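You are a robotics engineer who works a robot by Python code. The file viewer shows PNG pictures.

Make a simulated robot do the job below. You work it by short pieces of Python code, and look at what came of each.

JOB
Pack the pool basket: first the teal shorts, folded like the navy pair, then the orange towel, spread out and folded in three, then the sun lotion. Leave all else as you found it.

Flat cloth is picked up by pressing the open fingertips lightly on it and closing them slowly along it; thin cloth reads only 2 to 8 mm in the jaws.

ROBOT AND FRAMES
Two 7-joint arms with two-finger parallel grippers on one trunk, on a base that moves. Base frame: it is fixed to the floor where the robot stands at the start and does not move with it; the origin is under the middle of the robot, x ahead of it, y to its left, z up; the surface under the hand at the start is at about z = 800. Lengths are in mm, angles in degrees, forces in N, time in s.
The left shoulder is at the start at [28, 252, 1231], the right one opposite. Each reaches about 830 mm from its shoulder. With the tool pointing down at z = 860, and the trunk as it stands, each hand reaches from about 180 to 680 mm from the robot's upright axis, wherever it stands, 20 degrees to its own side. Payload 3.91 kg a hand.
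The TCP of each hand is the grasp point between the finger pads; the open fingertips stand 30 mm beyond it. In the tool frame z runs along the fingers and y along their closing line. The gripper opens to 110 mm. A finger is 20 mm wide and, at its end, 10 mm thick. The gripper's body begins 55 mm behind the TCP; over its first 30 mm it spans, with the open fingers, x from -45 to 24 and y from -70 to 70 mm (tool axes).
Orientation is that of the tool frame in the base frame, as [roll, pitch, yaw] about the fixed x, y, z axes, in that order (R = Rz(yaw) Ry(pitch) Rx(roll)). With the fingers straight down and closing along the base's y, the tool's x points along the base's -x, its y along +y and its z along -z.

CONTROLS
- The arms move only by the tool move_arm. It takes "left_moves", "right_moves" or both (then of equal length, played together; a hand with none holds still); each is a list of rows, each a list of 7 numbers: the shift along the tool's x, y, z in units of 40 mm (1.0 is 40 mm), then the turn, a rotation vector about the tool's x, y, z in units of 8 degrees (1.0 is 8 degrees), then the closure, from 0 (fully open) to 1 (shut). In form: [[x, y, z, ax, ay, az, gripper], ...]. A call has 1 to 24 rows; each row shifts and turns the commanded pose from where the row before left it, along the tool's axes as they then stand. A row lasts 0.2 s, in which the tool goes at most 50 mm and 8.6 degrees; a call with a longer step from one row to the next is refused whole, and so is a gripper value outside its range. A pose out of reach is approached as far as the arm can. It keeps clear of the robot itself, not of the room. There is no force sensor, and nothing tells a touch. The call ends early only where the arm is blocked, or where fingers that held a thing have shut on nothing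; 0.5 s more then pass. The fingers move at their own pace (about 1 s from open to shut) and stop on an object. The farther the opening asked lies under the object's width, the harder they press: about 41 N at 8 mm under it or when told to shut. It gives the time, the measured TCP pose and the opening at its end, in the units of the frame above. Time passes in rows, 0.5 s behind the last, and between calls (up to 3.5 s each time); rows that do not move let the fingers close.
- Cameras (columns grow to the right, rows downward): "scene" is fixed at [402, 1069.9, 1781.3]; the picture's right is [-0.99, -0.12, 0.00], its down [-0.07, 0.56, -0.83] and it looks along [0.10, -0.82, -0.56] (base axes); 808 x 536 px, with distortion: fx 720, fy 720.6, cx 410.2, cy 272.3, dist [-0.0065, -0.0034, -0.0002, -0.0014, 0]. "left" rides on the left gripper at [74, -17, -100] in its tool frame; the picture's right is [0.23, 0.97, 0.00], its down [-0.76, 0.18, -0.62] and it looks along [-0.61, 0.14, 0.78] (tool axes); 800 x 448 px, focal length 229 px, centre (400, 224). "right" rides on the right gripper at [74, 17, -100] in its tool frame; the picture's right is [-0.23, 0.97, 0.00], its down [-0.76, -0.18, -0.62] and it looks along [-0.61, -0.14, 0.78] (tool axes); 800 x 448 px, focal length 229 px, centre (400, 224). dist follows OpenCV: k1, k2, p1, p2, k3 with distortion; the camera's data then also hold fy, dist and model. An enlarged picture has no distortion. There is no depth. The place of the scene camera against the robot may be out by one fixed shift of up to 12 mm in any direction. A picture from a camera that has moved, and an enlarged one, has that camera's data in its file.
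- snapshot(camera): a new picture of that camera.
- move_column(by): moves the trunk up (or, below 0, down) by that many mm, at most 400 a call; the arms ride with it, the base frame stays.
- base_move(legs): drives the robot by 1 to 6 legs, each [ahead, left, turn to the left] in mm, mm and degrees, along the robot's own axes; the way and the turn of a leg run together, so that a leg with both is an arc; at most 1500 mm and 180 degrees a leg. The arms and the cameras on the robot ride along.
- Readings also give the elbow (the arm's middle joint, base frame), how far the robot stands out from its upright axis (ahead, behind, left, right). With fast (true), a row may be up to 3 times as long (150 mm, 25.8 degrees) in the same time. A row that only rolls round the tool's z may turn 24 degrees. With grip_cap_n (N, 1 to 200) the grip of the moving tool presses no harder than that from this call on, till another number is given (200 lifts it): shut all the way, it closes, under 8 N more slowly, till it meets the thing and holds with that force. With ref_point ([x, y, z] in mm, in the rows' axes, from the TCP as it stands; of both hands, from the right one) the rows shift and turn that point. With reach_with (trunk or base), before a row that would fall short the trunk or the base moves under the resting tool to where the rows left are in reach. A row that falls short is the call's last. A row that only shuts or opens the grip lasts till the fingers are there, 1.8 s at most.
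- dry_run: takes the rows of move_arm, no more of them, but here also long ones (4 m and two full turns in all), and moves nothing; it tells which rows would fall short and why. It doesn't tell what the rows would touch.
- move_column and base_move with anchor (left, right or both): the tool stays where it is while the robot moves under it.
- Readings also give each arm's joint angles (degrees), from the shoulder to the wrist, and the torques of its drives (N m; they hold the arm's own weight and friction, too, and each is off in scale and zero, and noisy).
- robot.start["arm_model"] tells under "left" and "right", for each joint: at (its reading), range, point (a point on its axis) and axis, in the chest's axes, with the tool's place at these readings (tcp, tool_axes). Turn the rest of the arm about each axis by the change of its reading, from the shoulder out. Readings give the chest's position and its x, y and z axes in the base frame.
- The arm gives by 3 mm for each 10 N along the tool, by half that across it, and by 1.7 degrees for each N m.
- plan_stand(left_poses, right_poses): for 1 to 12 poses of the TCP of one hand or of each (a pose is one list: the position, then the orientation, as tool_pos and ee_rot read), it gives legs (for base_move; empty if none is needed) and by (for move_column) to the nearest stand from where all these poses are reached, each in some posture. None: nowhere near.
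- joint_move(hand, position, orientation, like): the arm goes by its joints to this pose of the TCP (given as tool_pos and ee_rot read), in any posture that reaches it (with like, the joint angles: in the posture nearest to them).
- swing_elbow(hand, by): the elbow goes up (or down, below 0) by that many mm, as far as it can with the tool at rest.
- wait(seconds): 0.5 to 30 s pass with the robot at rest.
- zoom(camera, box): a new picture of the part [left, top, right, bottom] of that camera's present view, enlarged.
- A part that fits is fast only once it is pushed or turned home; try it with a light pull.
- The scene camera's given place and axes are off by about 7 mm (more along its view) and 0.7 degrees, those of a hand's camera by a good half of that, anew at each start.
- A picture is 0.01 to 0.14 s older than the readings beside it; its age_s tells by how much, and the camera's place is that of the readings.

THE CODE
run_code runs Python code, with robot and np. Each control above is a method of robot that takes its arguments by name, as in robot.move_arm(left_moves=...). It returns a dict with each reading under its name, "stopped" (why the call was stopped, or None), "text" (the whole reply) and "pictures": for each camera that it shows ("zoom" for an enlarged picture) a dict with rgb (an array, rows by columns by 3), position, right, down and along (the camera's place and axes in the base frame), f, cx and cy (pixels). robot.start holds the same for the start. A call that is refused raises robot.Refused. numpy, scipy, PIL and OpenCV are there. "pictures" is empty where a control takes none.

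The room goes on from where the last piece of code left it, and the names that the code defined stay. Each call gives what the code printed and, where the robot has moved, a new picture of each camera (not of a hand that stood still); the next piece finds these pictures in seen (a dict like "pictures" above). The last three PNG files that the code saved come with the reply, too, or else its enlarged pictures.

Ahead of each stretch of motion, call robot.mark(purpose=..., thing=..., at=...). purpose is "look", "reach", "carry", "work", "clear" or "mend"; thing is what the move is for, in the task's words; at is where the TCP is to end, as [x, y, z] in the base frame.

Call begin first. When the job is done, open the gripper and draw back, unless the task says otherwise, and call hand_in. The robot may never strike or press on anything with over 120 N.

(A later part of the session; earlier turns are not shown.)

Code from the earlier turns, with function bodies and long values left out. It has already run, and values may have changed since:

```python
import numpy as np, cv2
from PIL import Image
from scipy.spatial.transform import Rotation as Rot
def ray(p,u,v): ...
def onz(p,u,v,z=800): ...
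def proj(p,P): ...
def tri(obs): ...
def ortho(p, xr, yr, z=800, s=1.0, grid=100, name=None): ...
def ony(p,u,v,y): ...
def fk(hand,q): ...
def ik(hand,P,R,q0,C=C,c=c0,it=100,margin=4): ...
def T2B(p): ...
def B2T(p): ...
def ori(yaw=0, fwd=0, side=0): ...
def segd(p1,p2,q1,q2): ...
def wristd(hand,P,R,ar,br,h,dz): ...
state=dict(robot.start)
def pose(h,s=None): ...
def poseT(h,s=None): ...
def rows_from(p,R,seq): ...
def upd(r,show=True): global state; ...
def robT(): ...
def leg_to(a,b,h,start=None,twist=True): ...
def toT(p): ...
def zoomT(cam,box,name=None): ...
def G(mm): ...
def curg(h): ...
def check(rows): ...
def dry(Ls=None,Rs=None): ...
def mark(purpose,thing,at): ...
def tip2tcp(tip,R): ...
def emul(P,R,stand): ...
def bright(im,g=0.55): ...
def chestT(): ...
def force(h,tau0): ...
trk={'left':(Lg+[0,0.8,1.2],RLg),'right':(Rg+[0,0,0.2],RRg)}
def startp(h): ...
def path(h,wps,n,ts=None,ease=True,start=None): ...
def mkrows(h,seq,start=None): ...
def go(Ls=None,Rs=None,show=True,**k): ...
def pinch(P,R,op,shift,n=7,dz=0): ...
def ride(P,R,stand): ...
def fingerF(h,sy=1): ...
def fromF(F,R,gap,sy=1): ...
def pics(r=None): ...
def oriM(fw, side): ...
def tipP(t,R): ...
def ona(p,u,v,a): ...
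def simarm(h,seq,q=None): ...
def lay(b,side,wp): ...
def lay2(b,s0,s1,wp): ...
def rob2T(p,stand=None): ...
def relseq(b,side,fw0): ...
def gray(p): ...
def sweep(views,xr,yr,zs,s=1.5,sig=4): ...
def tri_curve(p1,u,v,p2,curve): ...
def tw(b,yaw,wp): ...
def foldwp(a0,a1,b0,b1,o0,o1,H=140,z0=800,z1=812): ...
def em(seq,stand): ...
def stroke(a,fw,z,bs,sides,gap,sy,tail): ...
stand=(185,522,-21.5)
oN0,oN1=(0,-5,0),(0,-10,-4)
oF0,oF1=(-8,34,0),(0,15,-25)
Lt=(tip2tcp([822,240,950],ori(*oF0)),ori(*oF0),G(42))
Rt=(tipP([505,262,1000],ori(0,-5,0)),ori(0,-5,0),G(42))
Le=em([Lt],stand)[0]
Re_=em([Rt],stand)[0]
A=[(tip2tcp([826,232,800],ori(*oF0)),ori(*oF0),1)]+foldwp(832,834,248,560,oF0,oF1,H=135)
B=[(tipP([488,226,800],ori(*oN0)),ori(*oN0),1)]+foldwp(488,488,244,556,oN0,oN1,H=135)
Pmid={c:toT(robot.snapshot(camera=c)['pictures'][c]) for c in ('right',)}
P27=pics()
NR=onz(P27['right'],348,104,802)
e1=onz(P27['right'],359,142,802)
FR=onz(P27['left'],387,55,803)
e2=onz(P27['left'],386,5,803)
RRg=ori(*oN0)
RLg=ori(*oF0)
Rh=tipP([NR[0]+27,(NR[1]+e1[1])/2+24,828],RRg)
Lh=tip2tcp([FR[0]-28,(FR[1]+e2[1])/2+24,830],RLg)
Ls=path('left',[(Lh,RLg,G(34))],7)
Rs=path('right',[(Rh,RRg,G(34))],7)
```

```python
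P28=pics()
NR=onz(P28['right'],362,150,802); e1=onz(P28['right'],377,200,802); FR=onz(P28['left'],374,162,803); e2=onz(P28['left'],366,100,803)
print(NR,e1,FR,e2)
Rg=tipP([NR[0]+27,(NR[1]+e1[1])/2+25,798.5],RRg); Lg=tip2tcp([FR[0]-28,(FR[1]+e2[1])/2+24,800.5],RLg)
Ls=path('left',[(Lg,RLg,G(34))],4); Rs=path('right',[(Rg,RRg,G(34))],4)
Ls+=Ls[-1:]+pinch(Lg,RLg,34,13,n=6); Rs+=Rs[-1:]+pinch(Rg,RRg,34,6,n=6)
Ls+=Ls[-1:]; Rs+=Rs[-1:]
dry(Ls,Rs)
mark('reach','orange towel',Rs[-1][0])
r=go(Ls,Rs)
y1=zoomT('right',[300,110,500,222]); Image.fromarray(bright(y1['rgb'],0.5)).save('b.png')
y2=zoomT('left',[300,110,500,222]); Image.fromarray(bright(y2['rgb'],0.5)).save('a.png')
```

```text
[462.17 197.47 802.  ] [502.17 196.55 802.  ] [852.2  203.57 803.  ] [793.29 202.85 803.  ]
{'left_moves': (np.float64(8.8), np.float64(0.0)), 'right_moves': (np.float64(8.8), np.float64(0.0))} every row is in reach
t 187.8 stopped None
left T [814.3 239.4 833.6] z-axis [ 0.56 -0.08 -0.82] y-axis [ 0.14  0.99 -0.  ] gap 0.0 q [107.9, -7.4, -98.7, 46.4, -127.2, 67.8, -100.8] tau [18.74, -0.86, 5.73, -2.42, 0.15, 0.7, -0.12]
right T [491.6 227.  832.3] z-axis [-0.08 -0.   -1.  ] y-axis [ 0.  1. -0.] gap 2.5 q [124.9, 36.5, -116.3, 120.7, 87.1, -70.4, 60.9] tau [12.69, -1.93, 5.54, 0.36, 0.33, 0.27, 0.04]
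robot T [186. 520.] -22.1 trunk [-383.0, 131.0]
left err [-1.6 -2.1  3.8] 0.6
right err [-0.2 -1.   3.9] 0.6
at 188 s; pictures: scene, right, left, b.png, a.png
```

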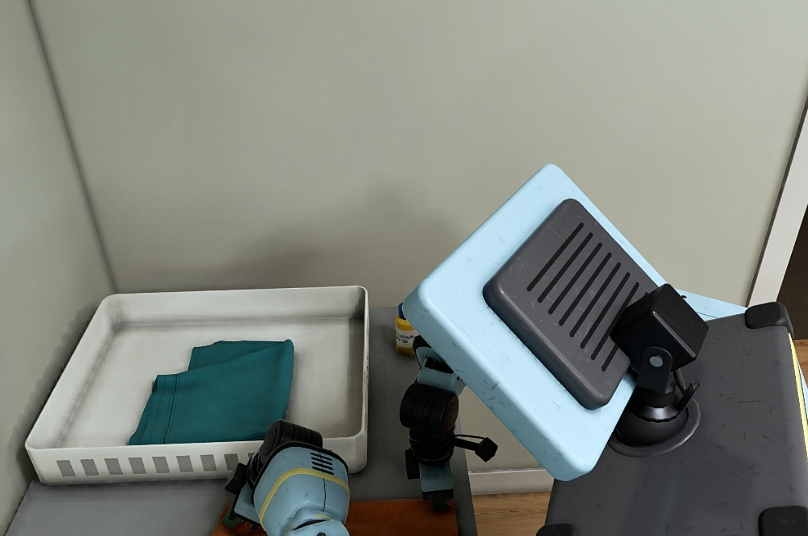

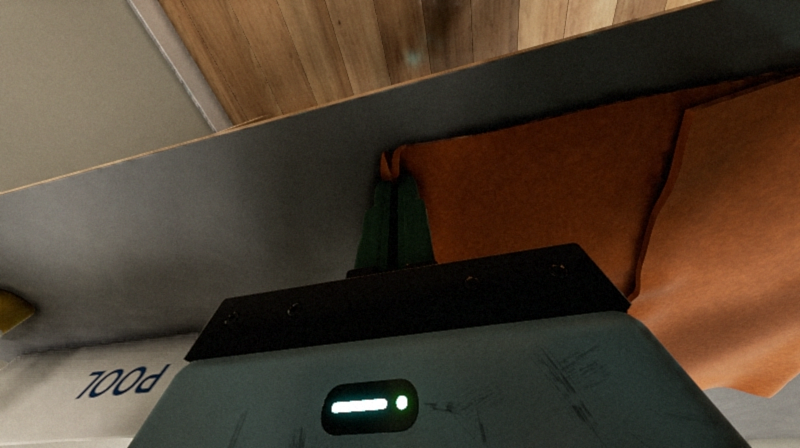

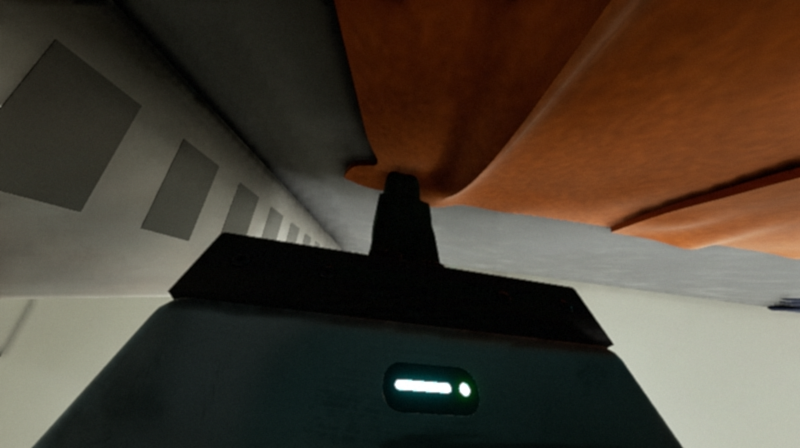

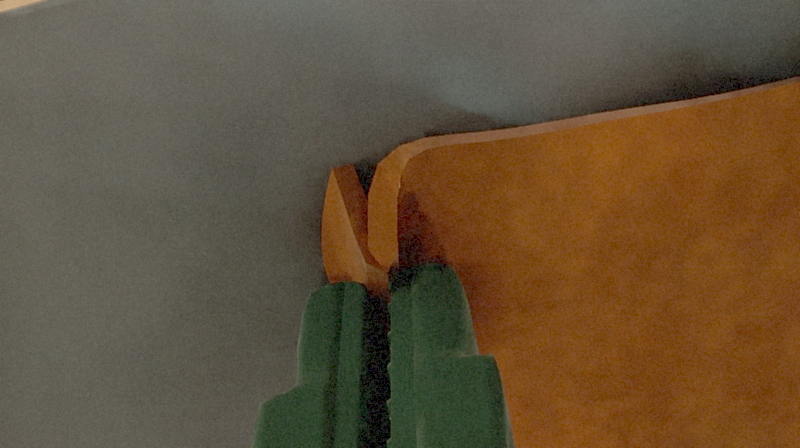

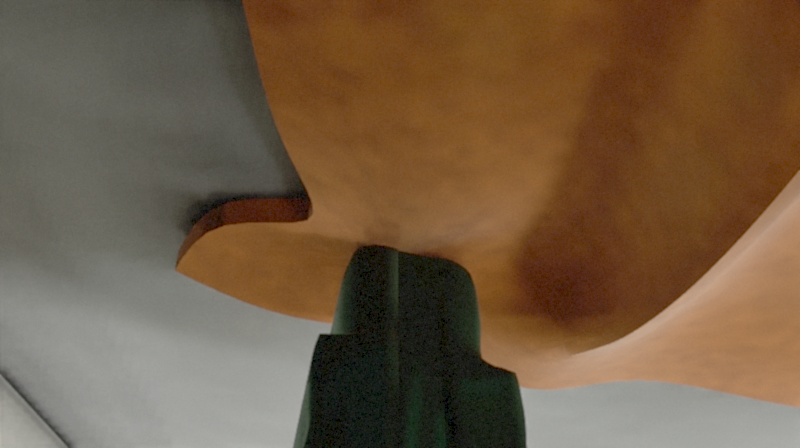

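```python
pL,RL_=startp('left')
Ls=[(pL+[0,0,14],RL_,1),(pL+[-2,-1,27],RL_,G(22)),(pL+[-3,-2,30],RL_,G(46)),(pL+[-3,-2,30],RL_,G(46))]
mark('mend','orange towel',Ls[-1][0])
r=go(Ls)
y2=zoomT('left',[280,40,600,220]); Image.fromarray(bright(y2['rgb'],0.55)).save('a.png')
```

```text
t 188.6 stopped None
left T [812.7 239.1 860.5] z-axis [ 0.56 -0.08 -0.83] y-axis [0.14 0.99 0.  ] gap 46.2 q [110.5, -6.5, -97.6, 49.2, -125.6, 70.7, -100.7] tau [23.86, -2.21, 9.12, -1.94, -0.23, 0.01, -0.13]
right T [491.8 227.1 832.3] z-axis [-0.08 -0.   -1.  ] y-axis [-0.  1. -0.] gap 2.5 q [124.9, 36.5, -116.3, 120.8, 87.2, -70.5, 61.0] tau [11.09, -2.22, 4.88, 0.54, 0.25, 0.51, -0.03]
robot T [186.  520.1] -22.1 trunk [-383.0, 131.0]
left err [-0.3 -0.4  0.7] 0.2
at 189 s; pictures: scene, left, a.png
```

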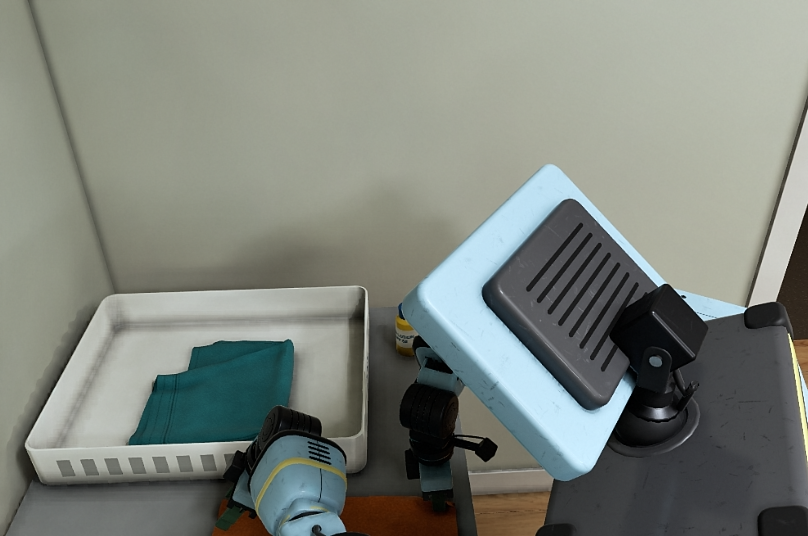

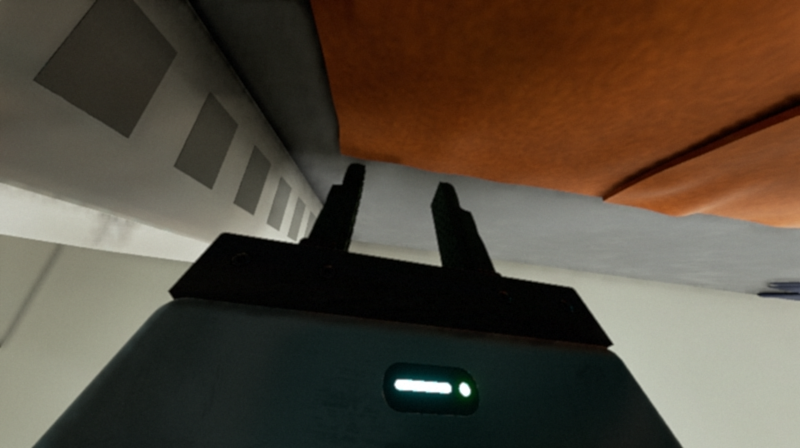

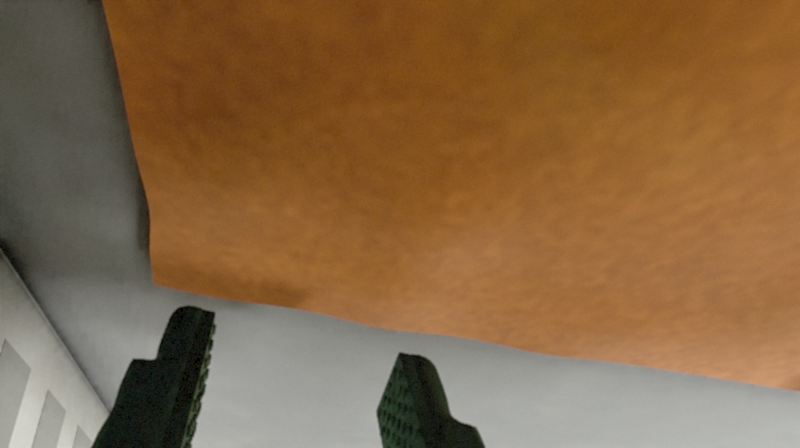

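```python
FR=onz(y2,153,282,803); e2=onz(y2,135,160,803); print(FR,e2)
Lg=tip2tcp([FR[0]-28,(FR[1]+e2[1])/2+33,800.5],RLg)
Ls=path('left',[(Lg,RLg,G(46))],4)
Ls+=Ls[-1:]+pinch(Lg,RLg,46,14,n=7); Ls+=Ls[-1:]
mark('mend','orange towel',Ls[-1][0])
r=go(Ls)
y2=zoomT('left',[300,110,500,222]); Image.fromarray(bright(y2['rgb'],0.5)).save('a.png')
```

```text
[848.18 188.59 803.  ] [800.23 193.76 803.  ]
t 191.3 stopped None
left T [810.4 236.7 833.6] z-axis [ 0.56 -0.08 -0.83] y-axis [ 0.14  0.99 -0.  ] gap 4.2 q [108.0, -7.7, -98.9, 46.5, -126.7, 67.8, -100.5] tau [19.1, -0.7, 6.19, -2.03, 0.22, 0.76, -0.11]
right T [491.6 227.3 832.3] z-axis [-0.08 -0.   -1.  ] y-axis [-0.  1. -0.] gap 2.5 q [124.9, 36.5, -116.3, 120.8, 87.1, -70.4, 61.0] tau [12.82, -1.67, 3.95, 0.67, 0.22, 0.2, -0.01]
robot T [186. 520.] -22.1 trunk [-383.0, 131.0]
left err [-1.6 -2.7  3.8] 0.4
at 192 s; pictures: scene, left, a.png
```

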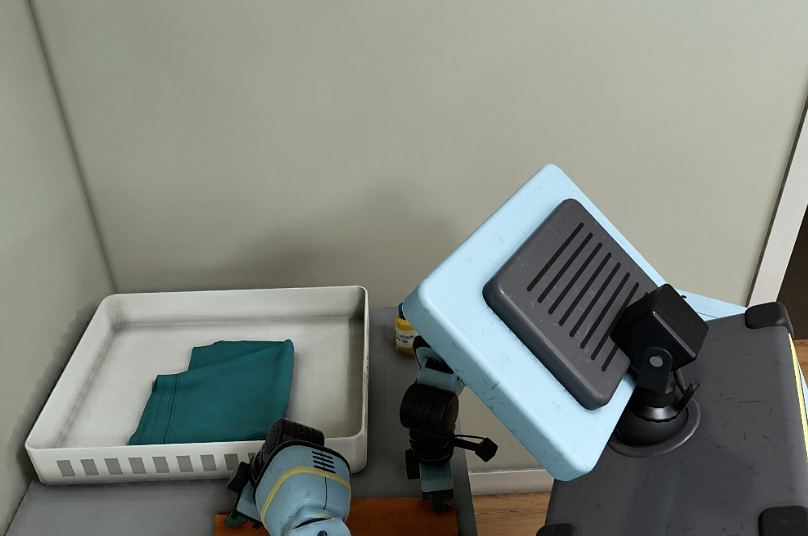

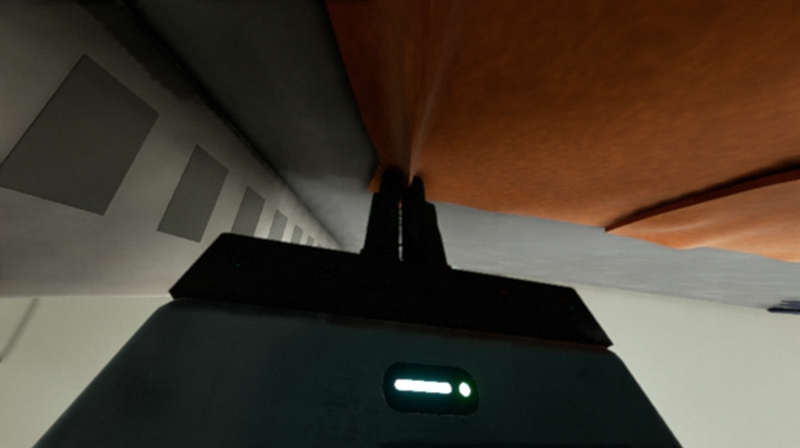

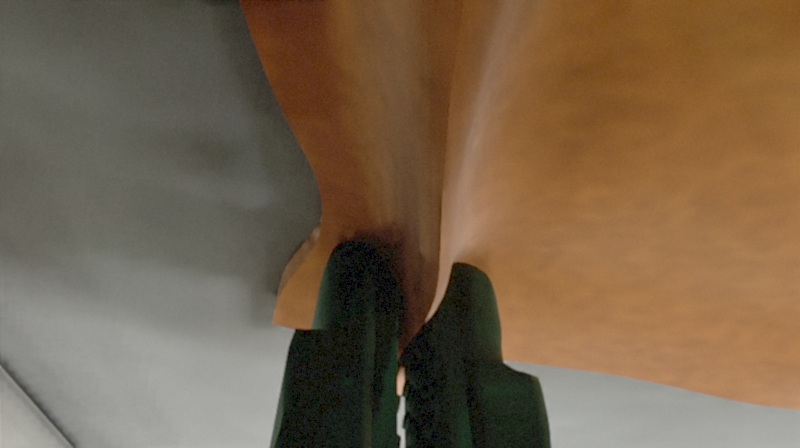

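```python
P29=pics(); sr=toT(robot.snapshot(camera='right')['pictures']['right'])
print('flap far',onz(P29['left'],607,229,807),'flap near',onz(sr,686,110,806),'fold far',onz(sr,768,397,810))
Image.fromarray(bright(sr['rgb'],0.6)).save('a.png')
print([poseT(h)[0]+30*poseT(h)[1][:,2] for h in ('left','right')])
for sN in (-4,-12,-20):
    oF1=(0,12,-48); oN1=(0,-10,sN)
    A=foldwp(827,832,234,540,oF0,oF1,H=125,z0=807,z1=828); B=foldwp(489,492,227,536,oN0,oN1,H=135,z0=802,z1=820)
    Ls=path('left',A,18); Rs=path('right',B,18)
    dry(Ls,Rs)
```

```text
flap far [846.41 388.43 807.  ] flap near [475.26 380.32 806.  ] fold far [871.81 624.24 810.  ]
[array([827.12, 234.2 , 808.79]), array([489.32, 227.15, 802.39])]
{'left_moves': (np.float64(31.1), np.float64(3.9)), 'right_moves': (np.float64(31.4), np.float64(0.5))} every row is in reach
{'left_moves': (np.float64(31.1), np.float64(3.9)), 'right_moves': (np.float64(31.6), np.float64(1.0))} right hand would fall short: row 17 (row 17: the arm would meet the robot's body; short by 18.0 mm and 0.0 degrees; the last pose is in reach with the trunk moved by 50.0 mm; with reach_with the robot looks for a place from which the rows are in reach)
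{'left_moves': (np.float64(31.1), np.float64(3.9)), 'right_moves': (np.float64(31.8), np.float64(1.6))} right hand would fall short: row 14, 15, 16, 17, 18 (row 14: the arm would meet the robot's body; short by 9.0 mm and 0.0 degrees; no clear posture reaches the last pose from here; it does with the base 71.0 mm ahead and 71.0 to the left; it does with the tool turned by [24.0, -18.0, 4.0] degrees about the base axes; with reach_with the robot looks for a place from which the rows are in reach)
at 192 s; pictures: scene, a.png
```

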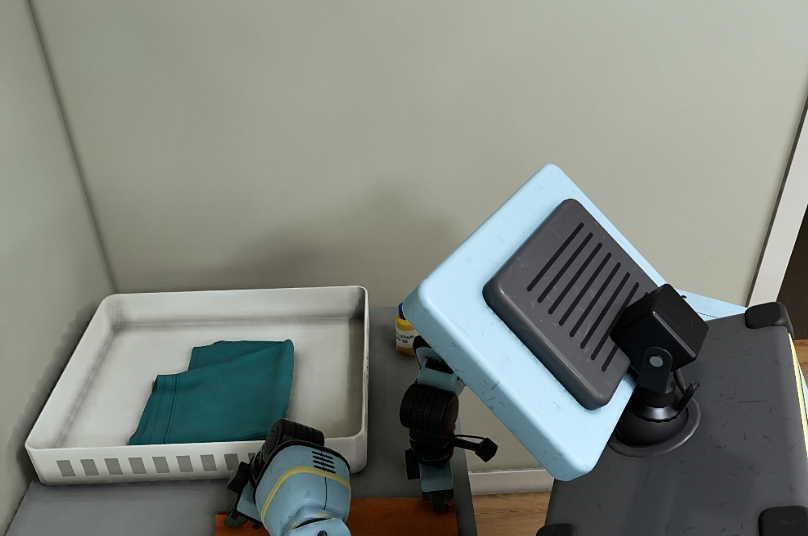

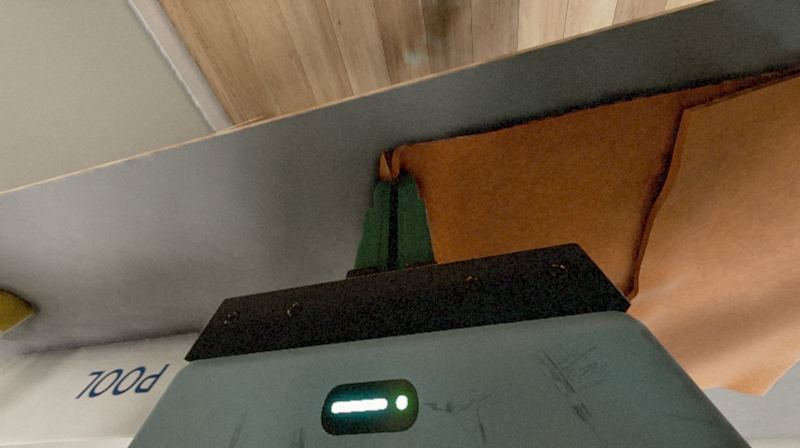

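```python
oF1=(0,12,-48); oN1=(0,-10,-6)
A=foldwp(827,832,234,541,oF0,oF1,H=115,z0=807,z1=828); B=foldwp(489,492,227,531,oN0,oN1,H=122,z0=802,z1=819)
Ls=path('left',A,18); Rs=path('right',B,18)
dry(Ls,Rs)
mark('work','orange towel',Rs[-1][0])
r=go(Ls,Rs)
```

```text
{'left_moves': (np.float64(30.1), np.float64(3.8)), 'right_moves': (np.float64(29.7), np.float64(0.6))} every row is in reach
t 196.3 stopped None
left T [825.8 563.  847.9] z-axis [ 0.21 -0.73 -0.65] y-axis [ 0.    0.67 -0.74] gap 3.9 q [87.1, 63.2, -74.2, 97.1, -80.0, 34.5, -134.4] tau [17.16, 3.21, 13.18, -0.42, 0.16, -0.82, -0.05]
right T [497.3 534.5 848.9] z-axis [-0.18 -0.1  -0.98] y-axis [ 0.    0.99 -0.1 ] gap 2.5 q [111.1, -15.3, -99.1, 92.5, 92.5, -89.6, 86.8] tau [13.75, -1.19, 7.75, 0.7, 0.19, -0.08, -0.08]
robot T [186.  520.1] -22.1 trunk [-383.0, 131.0]
left err [0.1 0.2 0.3] 0.3
right err [0.1 0.4 0.5] 0.2
at 196 s; pictures: scene, right, left
```

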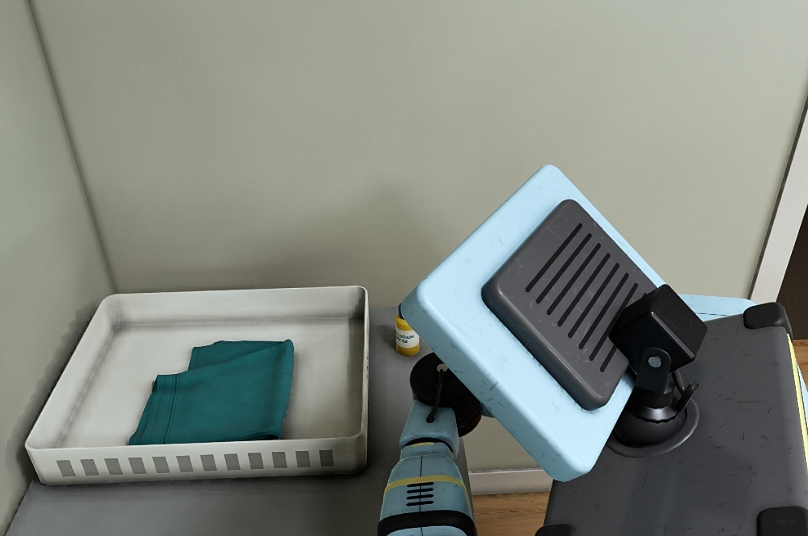

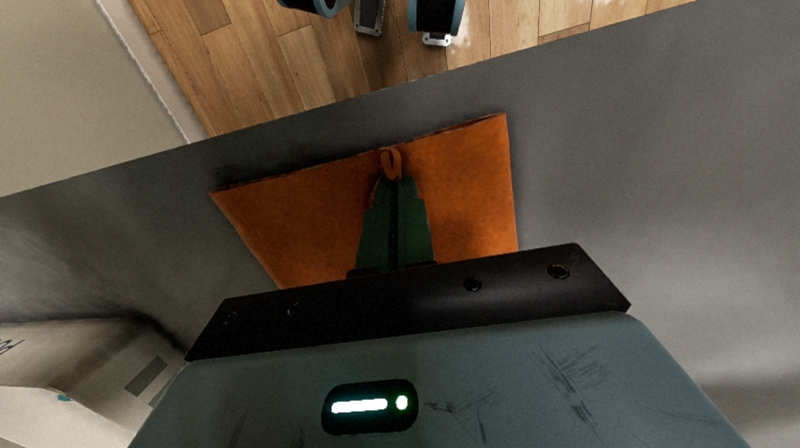

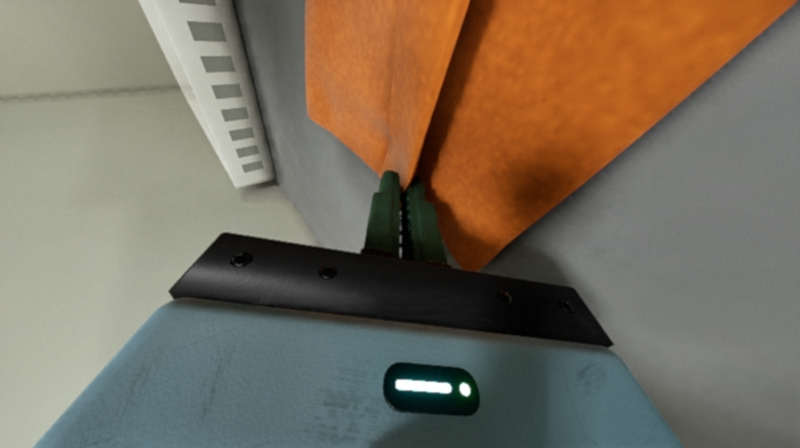

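```python
print('width near',onz(pics()['right'],504,114,808),onz(pics()['right'],209,193,811))
FL_=fingerF('left',-1); FR_=fingerF('right',-1); print(FL_,FR_)
db=[0,3,12,26,42,56,66,70]; gp=[14,24,30,32,34,34,34,34]
zl=[0,-1,-3,-5,-6,-6,0,22]; zr=[1,2,2,2,2,2,6,26]
sl=[-44,-37,-30,-23,-16,-10,-6,-4]; sr_=[-4,-2,2,6,10,14,17,18]
Ls=[fromF(FL_+[0,db[i],zl[i]],ori(0,12,sl[i]),gp[i],-1) for i in range(8)]
Rs=[fromF(FR_+[0,db[i]*0.85,zr[i]],ori(0,-10,sr_[i]),gp[i],-1) for i in range(8)]
print('low finger',[round((P+R@np.array([0,110*(1-g)/2+10,30]))[2]) for P,R,g in Ls])
dry(Ls,Rs)
mark('clear','orange towel',Rs[-1][0])
r=go(Ls,Rs)
```

```text
width near [461.73 597.94 808.  ] [470.99 377.86 811.  ]
[832.   536.35 833.16] [492.   524.78 819.65]
low finger [813, 809, 808, 810, 814, 819, 828, 852]
{'left_moves': (np.float64(23.1), np.float64(7.0)), 'right_moves': (np.float64(20.4), np.float64(4.0))} every row is in reach
t 199.0 stopped None
left T [825.4 630.1 883.1] z-axis [ 0.21 -0.07 -0.98] y-axis [ 0.    1.   -0.07] gap 33.6 q [108.1, 59.1, -85.1, 100.8, -105.0, 78.3, -115.0] tau [18.21, 0.72, 13.41, -0.84, 0.05, -0.02, -0.11]
right T [496.1 596.4 881.4] z-axis [-0.17  0.3  -0.94] y-axis [-0.    0.95  0.31] gap 33.9 q [105.3, -12.1, -90.5, 96.2, 89.0, -76.8, 83.4] tau [14.63, -2.21, 8.81, 1.4, 0.22, 0.25, 0.03]
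robot T [185.9 520.1] -22.1 trunk [-383.0, 131.0]
left err [-0.4 -0.3  0.2] 0.2
right err [-1.1  0.3  0.9] 0.2
at 199 s; pictures: scene, right, left
```

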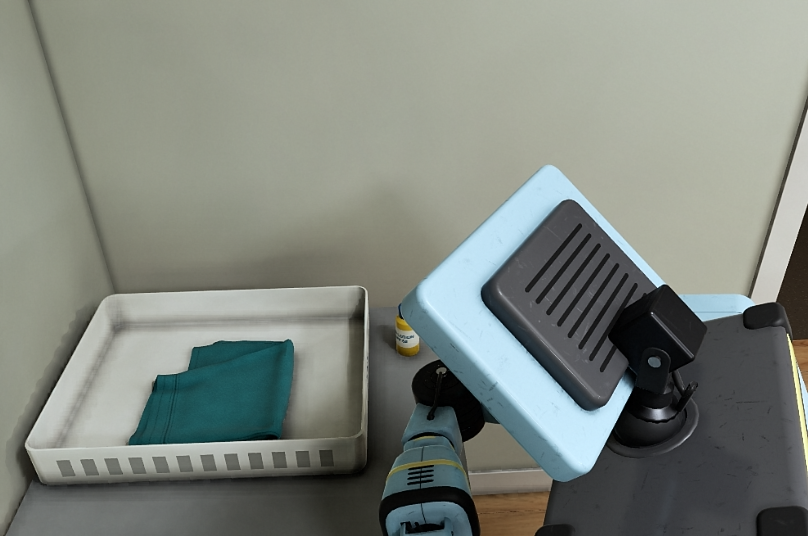

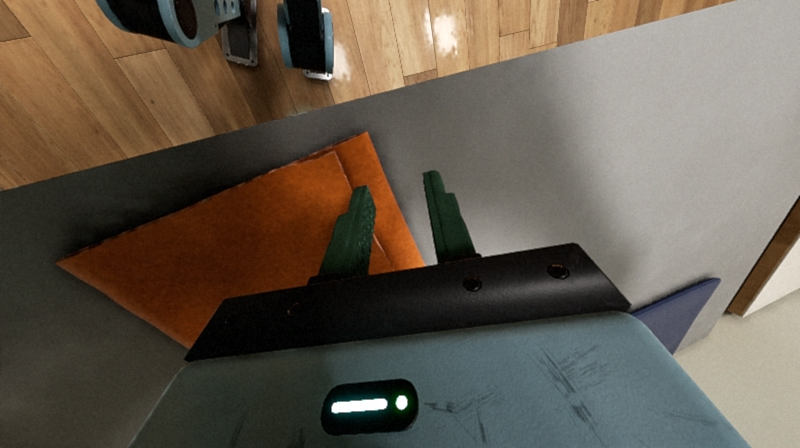

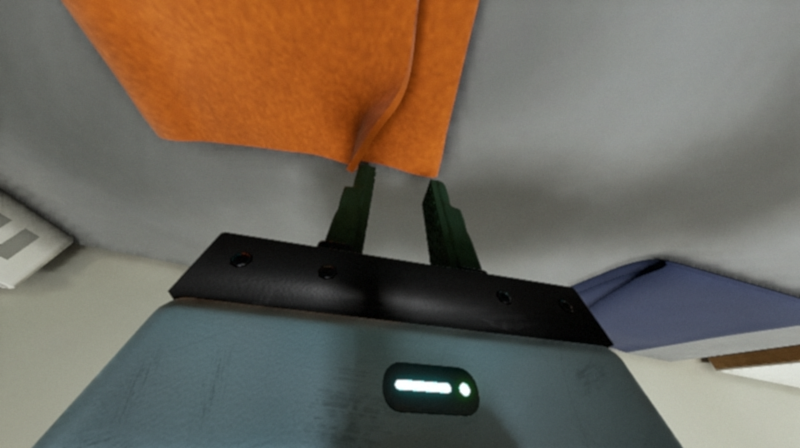

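```python
P30=pics()
y2=zoomT('left',[290,40,490,190]); Image.fromarray(bright(y2['rgb'],0.7)).save('a.png')
o1=ortho(P30['left'],(420,920),(330,680),z=812,s=0.8,grid=50)
o2=ortho(P30['right'],(420,920),(330,680),z=812,s=0.8,grid=50)
Image.fromarray(bright(np.hstack([o1,o2]),0.7)).save('c.png')
y1=zoomT('right',[30,110,430,335]); Image.fromarray(bright(y1['rgb'],0.55)).save('b.png')
```

```text
at 199 s; pictures: a.png, c.png, b.png
```

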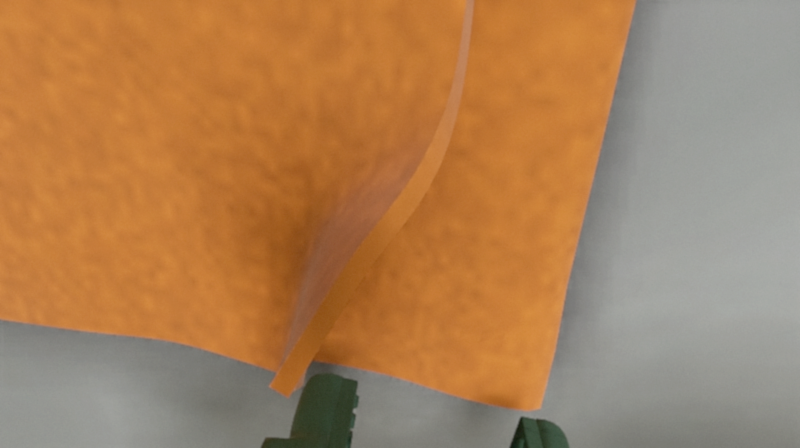

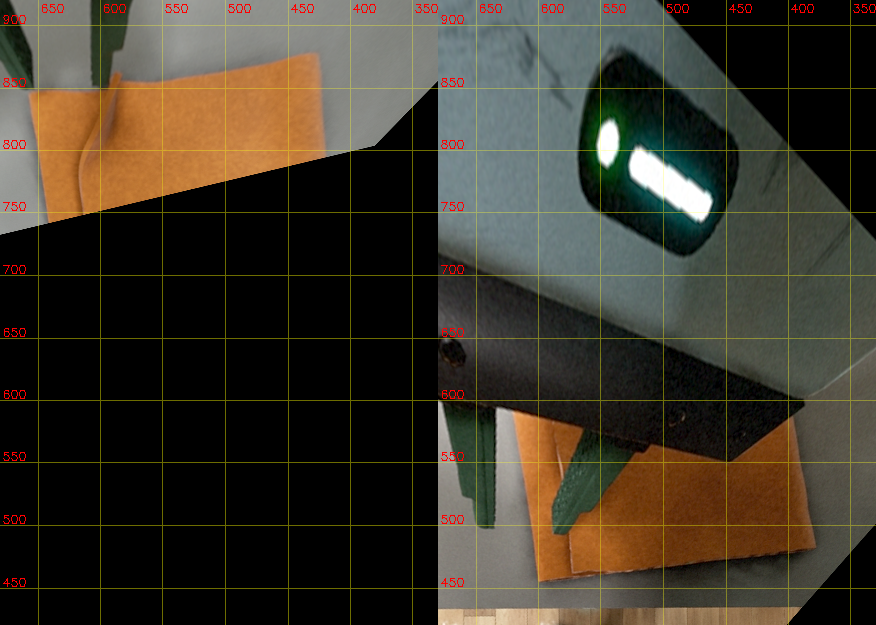

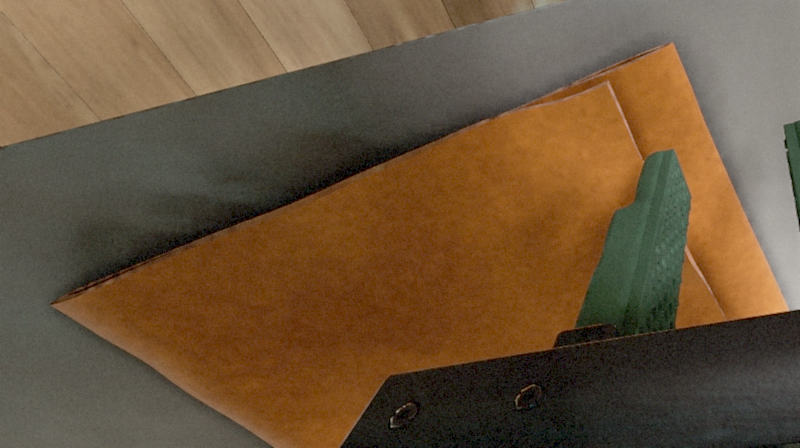

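```python
def oriY(yaw,fw,side): return Rot.from_euler('z',yaw,degrees=True).as_matrix()@oriM(fw,side)
uu=np.array([np.cos(np.radians(7)),np.sin(np.radians(7)),0]); vv=np.array([-uu[1],uu[0],0])
pl=np.array([456,601,0.])+50*uu-50*vv; pr=np.array([483,379,0.])+50*uu+27*vv
print(pl,pr)
RLc=oriY(7,0,-18); RRc=oriY(7,0,0)
s1=(150,470,-5); s2=(312,195,-12)
Lt=(tipP(pl+[0,0,905],RLc),RLc,G(76)); Rt=(tipP(pr+[0,0,905],RRc),RRc,G(76))
Le=em([Lt],s1)[0]; Re_=em([Rt],s1)[0]; print(Le[0],Re_[0])
Ls=path('left',[([730,590,945],ori(35,4,-14),G(55)),Le],15,ts=[0.45,1])
Rs=path('right',[([500,440,950],ori(35,-4,8),G(55)),Re_],15,ts=[0.45,1])
dry(Ls,Rs)
A=[(tipP(pl+[0,0,805],RLc),RLc,1),(tipP(pl+25*uu+[0,0,805],RLc),RLc,1),(tipP(pl+230*uu+[0,0,1230],oriY(7,22,-18)),oriY(7,22,-18),1)]
B=[(tipP(pr+[0,0,803],RRc),RRc,1),(tipP(pr+25*uu+[0,0,803],RRc),RRc,1),(tipP(pr+230*uu+[0,0,1230],oriY(7,22,0)),oriY(7,22,0),1)]
wp=[(1075,1150,45),(1050,1100,40),(900,945,15),(770,835,-18)]
A2=[(tipP([a,15,z],oriM(fw,-18)),oriM(fw,-18),1) for a,z,fw in wp]; B2=[(tipP([a,-133,z],oriM(fw,0)),oriM(fw,0),1) for a,z,fw in wp]
dry(Ls+em(A,s1)+em(A2,s2),Rs+em(B,s1)+em(B2,s2))
for (a,b) in zip(Ls[::2],Rs[::2]): print(np.linalg.norm(a[0]-b[0]).round(),end=' ')
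```

```text
[511.72 557.47   0.  ] [529.34 411.89   0.  ]
[559.02 506.48 933.53] [531.43 353.04 935.  ]
{'left_moves': (np.float64(26.5), np.float64(7.0)), 'right_moves': (np.float64(28.6), np.float64(6.9))} every row is in reach
{'left_moves': (np.float64(465.4), np.float64(33.0)), 'right_moves': (np.float64(466.9), np.float64(33.0))} every row is in reach
325.0 312.0 296.0 273.0 242.0 207.0 177.0 156.0
at 199 s; pictures: scene
```

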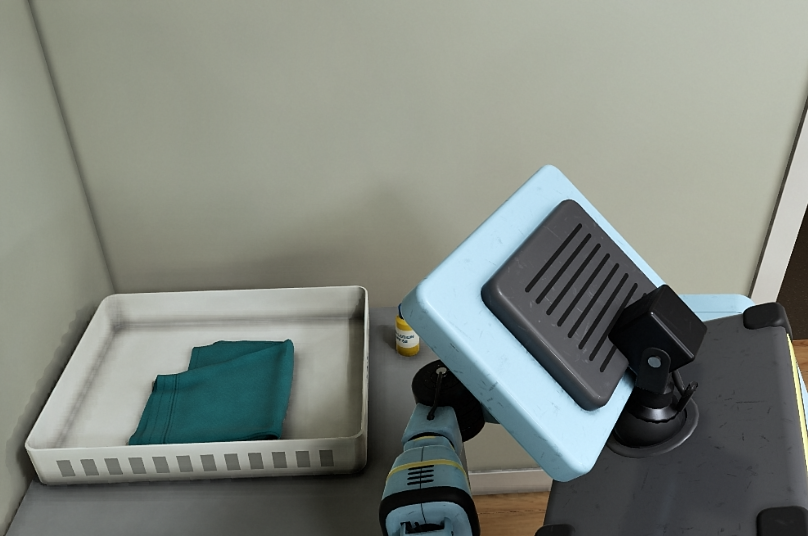

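```python
mark('reach','orange towel',Rt[0])
r=go(Ls,Rs,show=False)
trk.clear()
r=upd(robot.base_move(legs=[leg_to(*s1)]))
```

```text
left err [-0.2 -0.1 -0.4] 0.1
right err [-1.  -0.2  0.5] 0.2
t 204.1 stopped None
left T [511.  569.9 932.9] z-axis [ 0.03 -0.31 -0.95] y-axis [-0.99 -0.12  0.  ] gap 75.6 q [108.4, 50.7, -80.4, 139.2, -95.5, 78.2, 9.8] tau [15.04, -0.78, 10.55, -1.65, 0.1, -0.26, -0.14]
right T [529.5 415.2 935.5] z-axis [ 0.  0. -1.] y-axis [-0.99 -0.12 -0.  ] gap 77.0 q [116.0, 19.1, -86.4, 116.5, 89.1, -93.4, -4.4] tau [16.31, 0.33, 7.93, 0.1, -0.05, -0.08, -0.1]
robot T [149.5 472.6] -4.8 trunk [-383.0, 132.0]
at 204 s; pictures: scene, right, left
```

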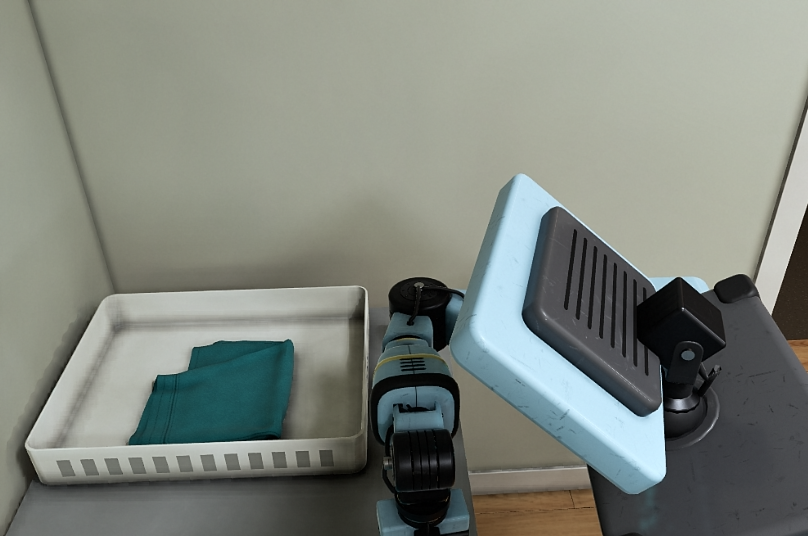

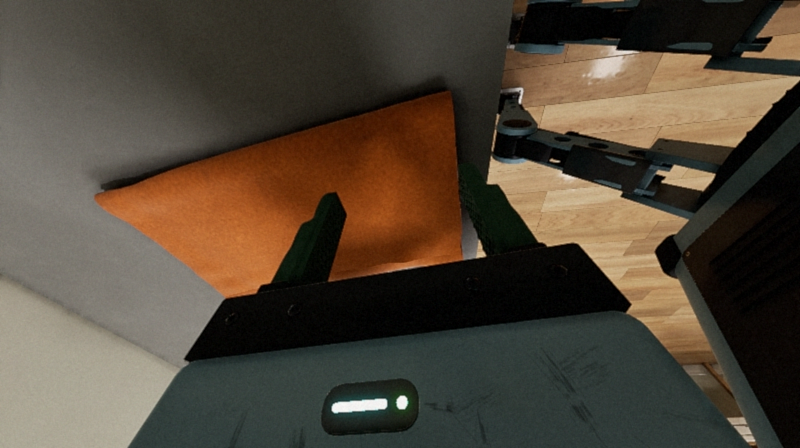

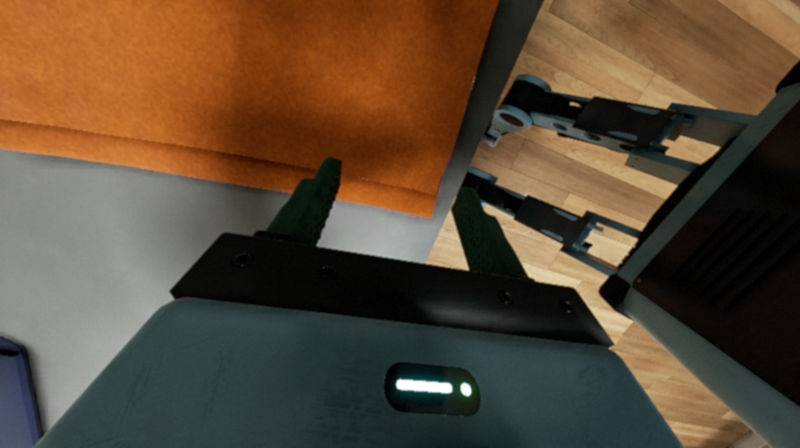

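```python
P31=pics()
cL=onz(P31['left'],432,217,808); cT=onz(P31['left'],436,196,812); cR=onz(P31['right'],450,91,810); print(cL,cT,cR,onz(P31['right'],95,197,812))
pl=np.r_[cT[:2],0]+50*uu-22*vv; pr=np.r_[cR[:2],0]+51*uu+27*vv; print(pl,pr)
Lg=tip2tcp(pl+[0,0,804.5],RLc); Rg=tip2tcp(pr+[0,0,803],RRc)
Ls=path('left',[(Lg,RLc,G(76))],6); Rs=path('right',[(Rg,RRc,G(76))],6)
Ls+=Ls[-1:]+pinch(Lg,RLc,76,-28,n=10); Rs+=Rs[-1:]+pinch(Rg,RRc,76,-28,n=10)
Ls+=Ls[-1:]; Rs+=Rs[-1:]
print(Ls[-1][0],Rs[-1][0])
dry(Ls,Rs)
mark('reach','orange towel',Rs[-1][0])
r=go(Ls,Rs)
y1=zoomT('right',[250,70,550,240]); Image.fromarray(bright(y1['rgb'],0.5)).save('b.png')
y2=zoomT('left',[280,90,540,236]); Image.fromarray(bright(y2['rgb'],0.6)).save('a.png')
```

```text
[454.27 596.67 808.  ] [460.61 572.04 812.  ] [482.45 378.28 810.  ] [883.83 441.86 812.  ]
[512.92 556.3    0.  ] [529.78 411.29   0.  ]
[540.51 561.36 835.5 ] [557.57 414.71 833.  ]
{'left_moves': (np.float64(20.0), np.float64(0.0)), 'right_moves': (np.float64(20.9), np.float64(0.0))} every row is in reach
t 208.2 stopped None
left T [538.7 560.  840. ] z-axis [ 0.04 -0.31 -0.95] y-axis [-0.99 -0.12  0.  ] gap 11.8 q [98.2, 48.1, -87.6, 129.8, -109.3, 70.8, 3.4] tau [12.21, 0.82, 6.41, -1.87, -0.37, 0.72, -0.11]
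right T [555.2 414.9 837.5] z-axis [ 0.    0.01 -1.  ] y-axis [-0.99 -0.13 -0.  ] gap 16.0 q [107.5, 18.5, -94.3, 108.7, 77.7, -85.6, -11.1] tau [14.15, 0.69, 4.73, -0.7, -0.75, -0.09, -0.17]
robot T [149.3 472.5] -4.8 trunk [-383.0, 132.0]
left err [-1.8 -1.3  4.5] 0.3
right err [-2.4  0.2  4.5] 0.5
at 208 s; pictures: scene, right, left, b.png, a.png
```

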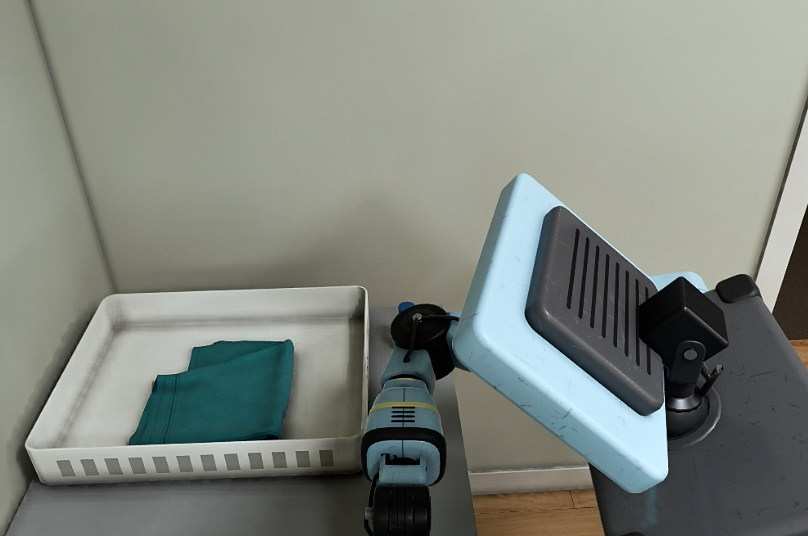

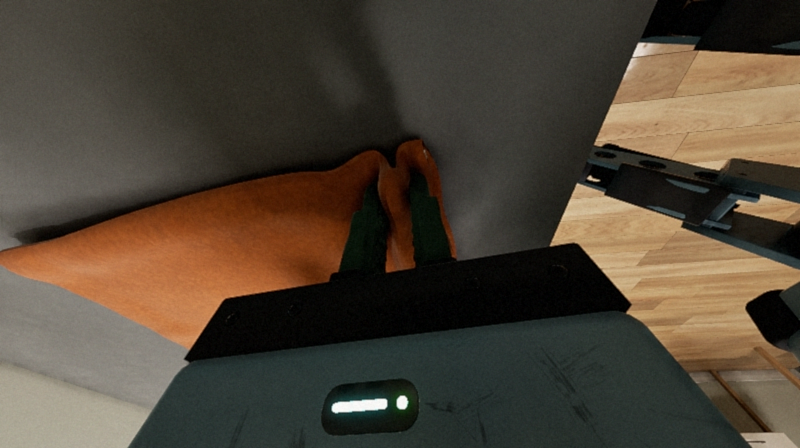

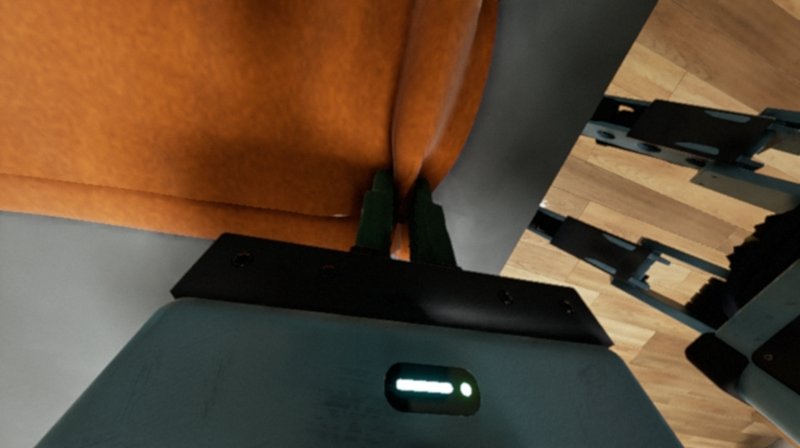

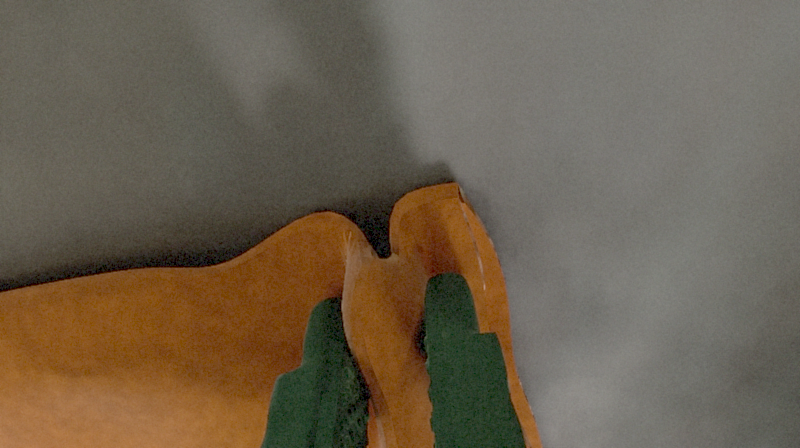

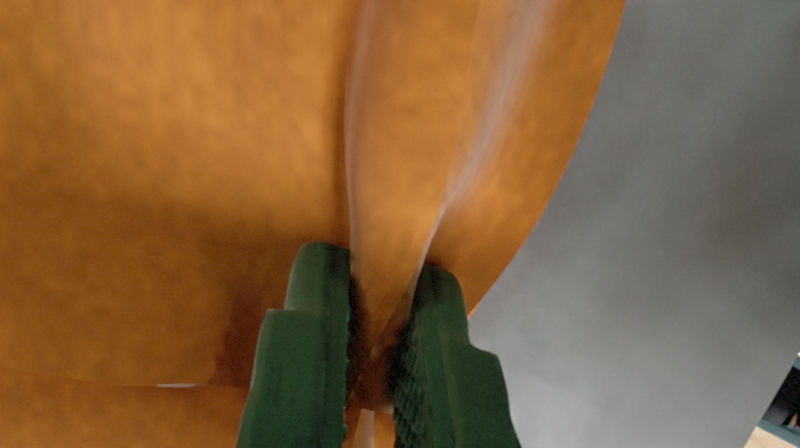

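```python
tL_=startp('left')[0]+30*RLc[:,2]; tR_=startp('right')[0]+30*RRc[:,2]; sp=np.linalg.norm((tL_-tR_)[:2]); print(sp)
BL,BR=8,8-sp
Lt=(tipP([890,BL,1238],oriM(24,-18)),oriM(24,-18),1); Rt=(tipP([890,BR,1238],oriM(24,0)),oriM(24,0),1)
def upw(t,side): return [(tipP(np.r_[(t+d*uu)[:2],z],oriY(7,fw,side)),oriY(7,fw,side),1) for d,z,fw in [(25,900,4),(100,1030,12),(180,1150,19)]]
Ls=path('left',upw(tL_,-18)+em([Lt],s2),20); Rs=path('right',upw(tR_,0)+em([Rt],s2),20)
dry(Ls,Rs)
mark('carry','orange towel',Rs[-1][0])
r=go(Ls,Rs)
w2=zoomT('scene',[100,260,400,536]); Image.fromarray(bright(w2['rgb'],0.8)).save('b.png')
```

```text
138.37708084815964
{'left_moves': (np.float64(44.3), np.float64(2.0)), 'right_moves': (np.float64(44.5), np.float64(2.0))} every row is in reach
t 212.7 stopped None
left T [ 732.2  365.3 1264. ] z-axis [ 0.42 -0.26 -0.87] y-axis [-0.91 -0.11 -0.41] gap 11.2 q [145.3, -2.1, -72.3, 53.2, -93.3, 93.6, -23.6] tau [21.45, 2.35, 8.49, -2.63, -0.43, -0.27, -0.12]
right T [ 750.7  219.2 1264.8] z-axis [ 0.4   0.05 -0.91] y-axis [-0.91 -0.12 -0.41] gap 13.4 q [143.8, 25.8, -73.4, 63.5, 87.7, -103.5, -63.0] tau [20.54, -0.87, 5.85, -1.05, -0.67, 0.22, -0.05]
robot T [149.3 472.4] -4.8 trunk [-383.0, 132.0]
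left err [-1.3 -1.8 -0.1] 0.1
right err [-0.7 -1.3 -0.6] 0.2
at 213 s; pictures: scene, right, left, b.png
```

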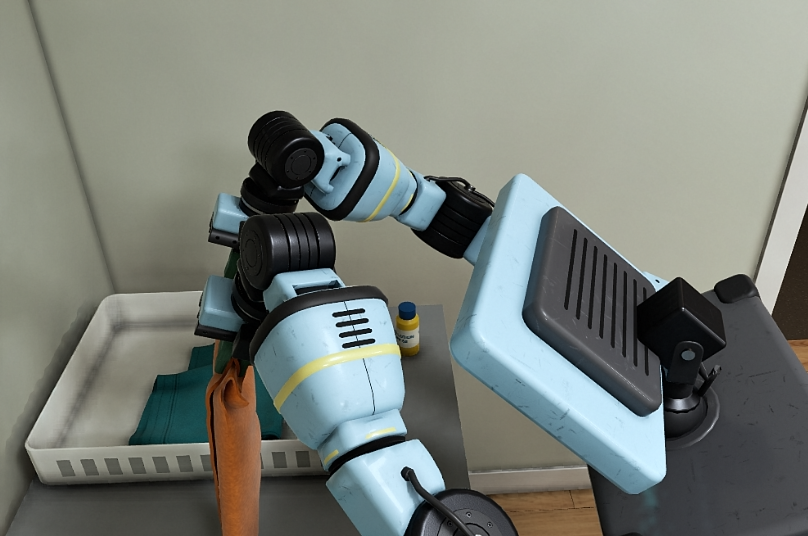

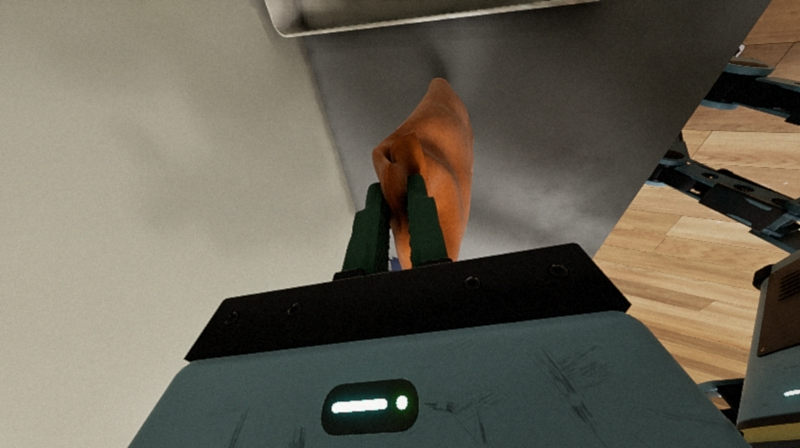

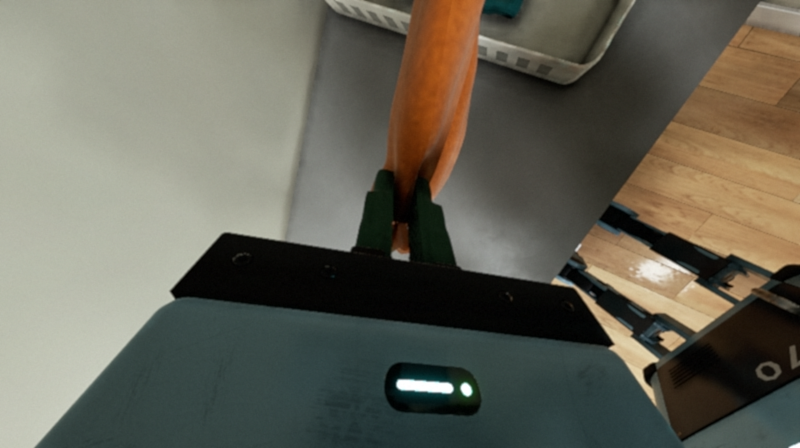

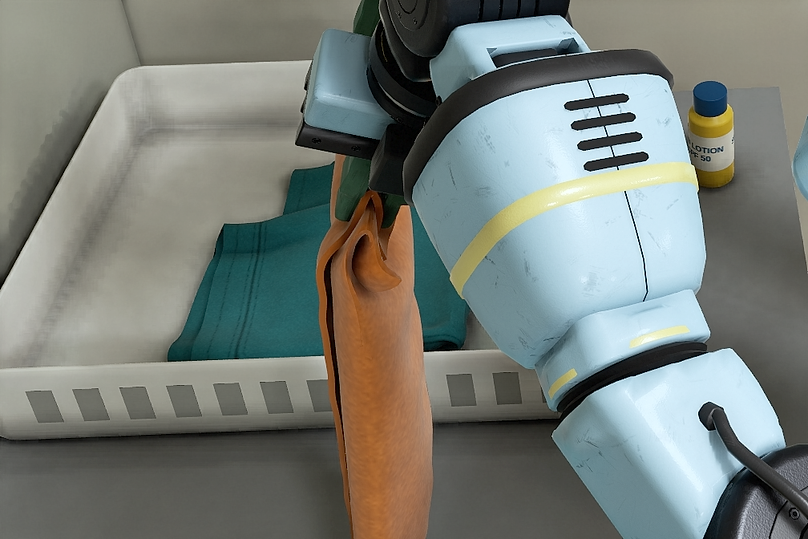

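```python
print('elbow after',ride(B2T(state['right_elbow']),np.eye(3),s2)[0])
mark('carry','orange towel',ride(*poseT('right'),s2)[0])
trk.clear()
r=upd(robot.base_move(legs=[leg_to(*s2)]))
print(state['stands out'],[B2T(state[h+'_elbow']) for h in ('left','right')])
w2=zoomT('scene',[20,230,330,490]); Image.fromarray(bright(w2['rgb'],0.8)).save('b.png')
```

```text
elbow after [ 573.2 -241.1 1260.8]
t 216.2 stopped None
left T [ 883.1   20.4 1264.3] z-axis [ 0.39 -0.31 -0.87] y-axis [-0.91 -0.01 -0.41] gap 11.2 q [145.2, -1.8, -72.3, 53.8, -93.4, 93.4, -23.0] tau [21.09, 2.17, 8.83, -2.34, -0.31, -0.11, -0.25]
right T [ 883.6 -126.8 1265.8] z-axis [ 0.41  0.   -0.91] y-axis [-0.91 -0.01 -0.41] gap 13.2 q [143.9, 25.6, -73.4, 63.5, 87.7, -103.5, -63.1] tau [20.11, 0.02, 6.38, -0.28, -0.72, 0.09, 0.14]
robot T [318.4 194.2] -11.8 trunk [-383.0, 132.0]
[650.0, 300.0, 310.0, 450.0] [array([ 712.25,  328.08, 1277.  ]), array([ 580.51, -239.93, 1260.9 ])]
at 216 s; pictures: scene, right, left, b.png
```

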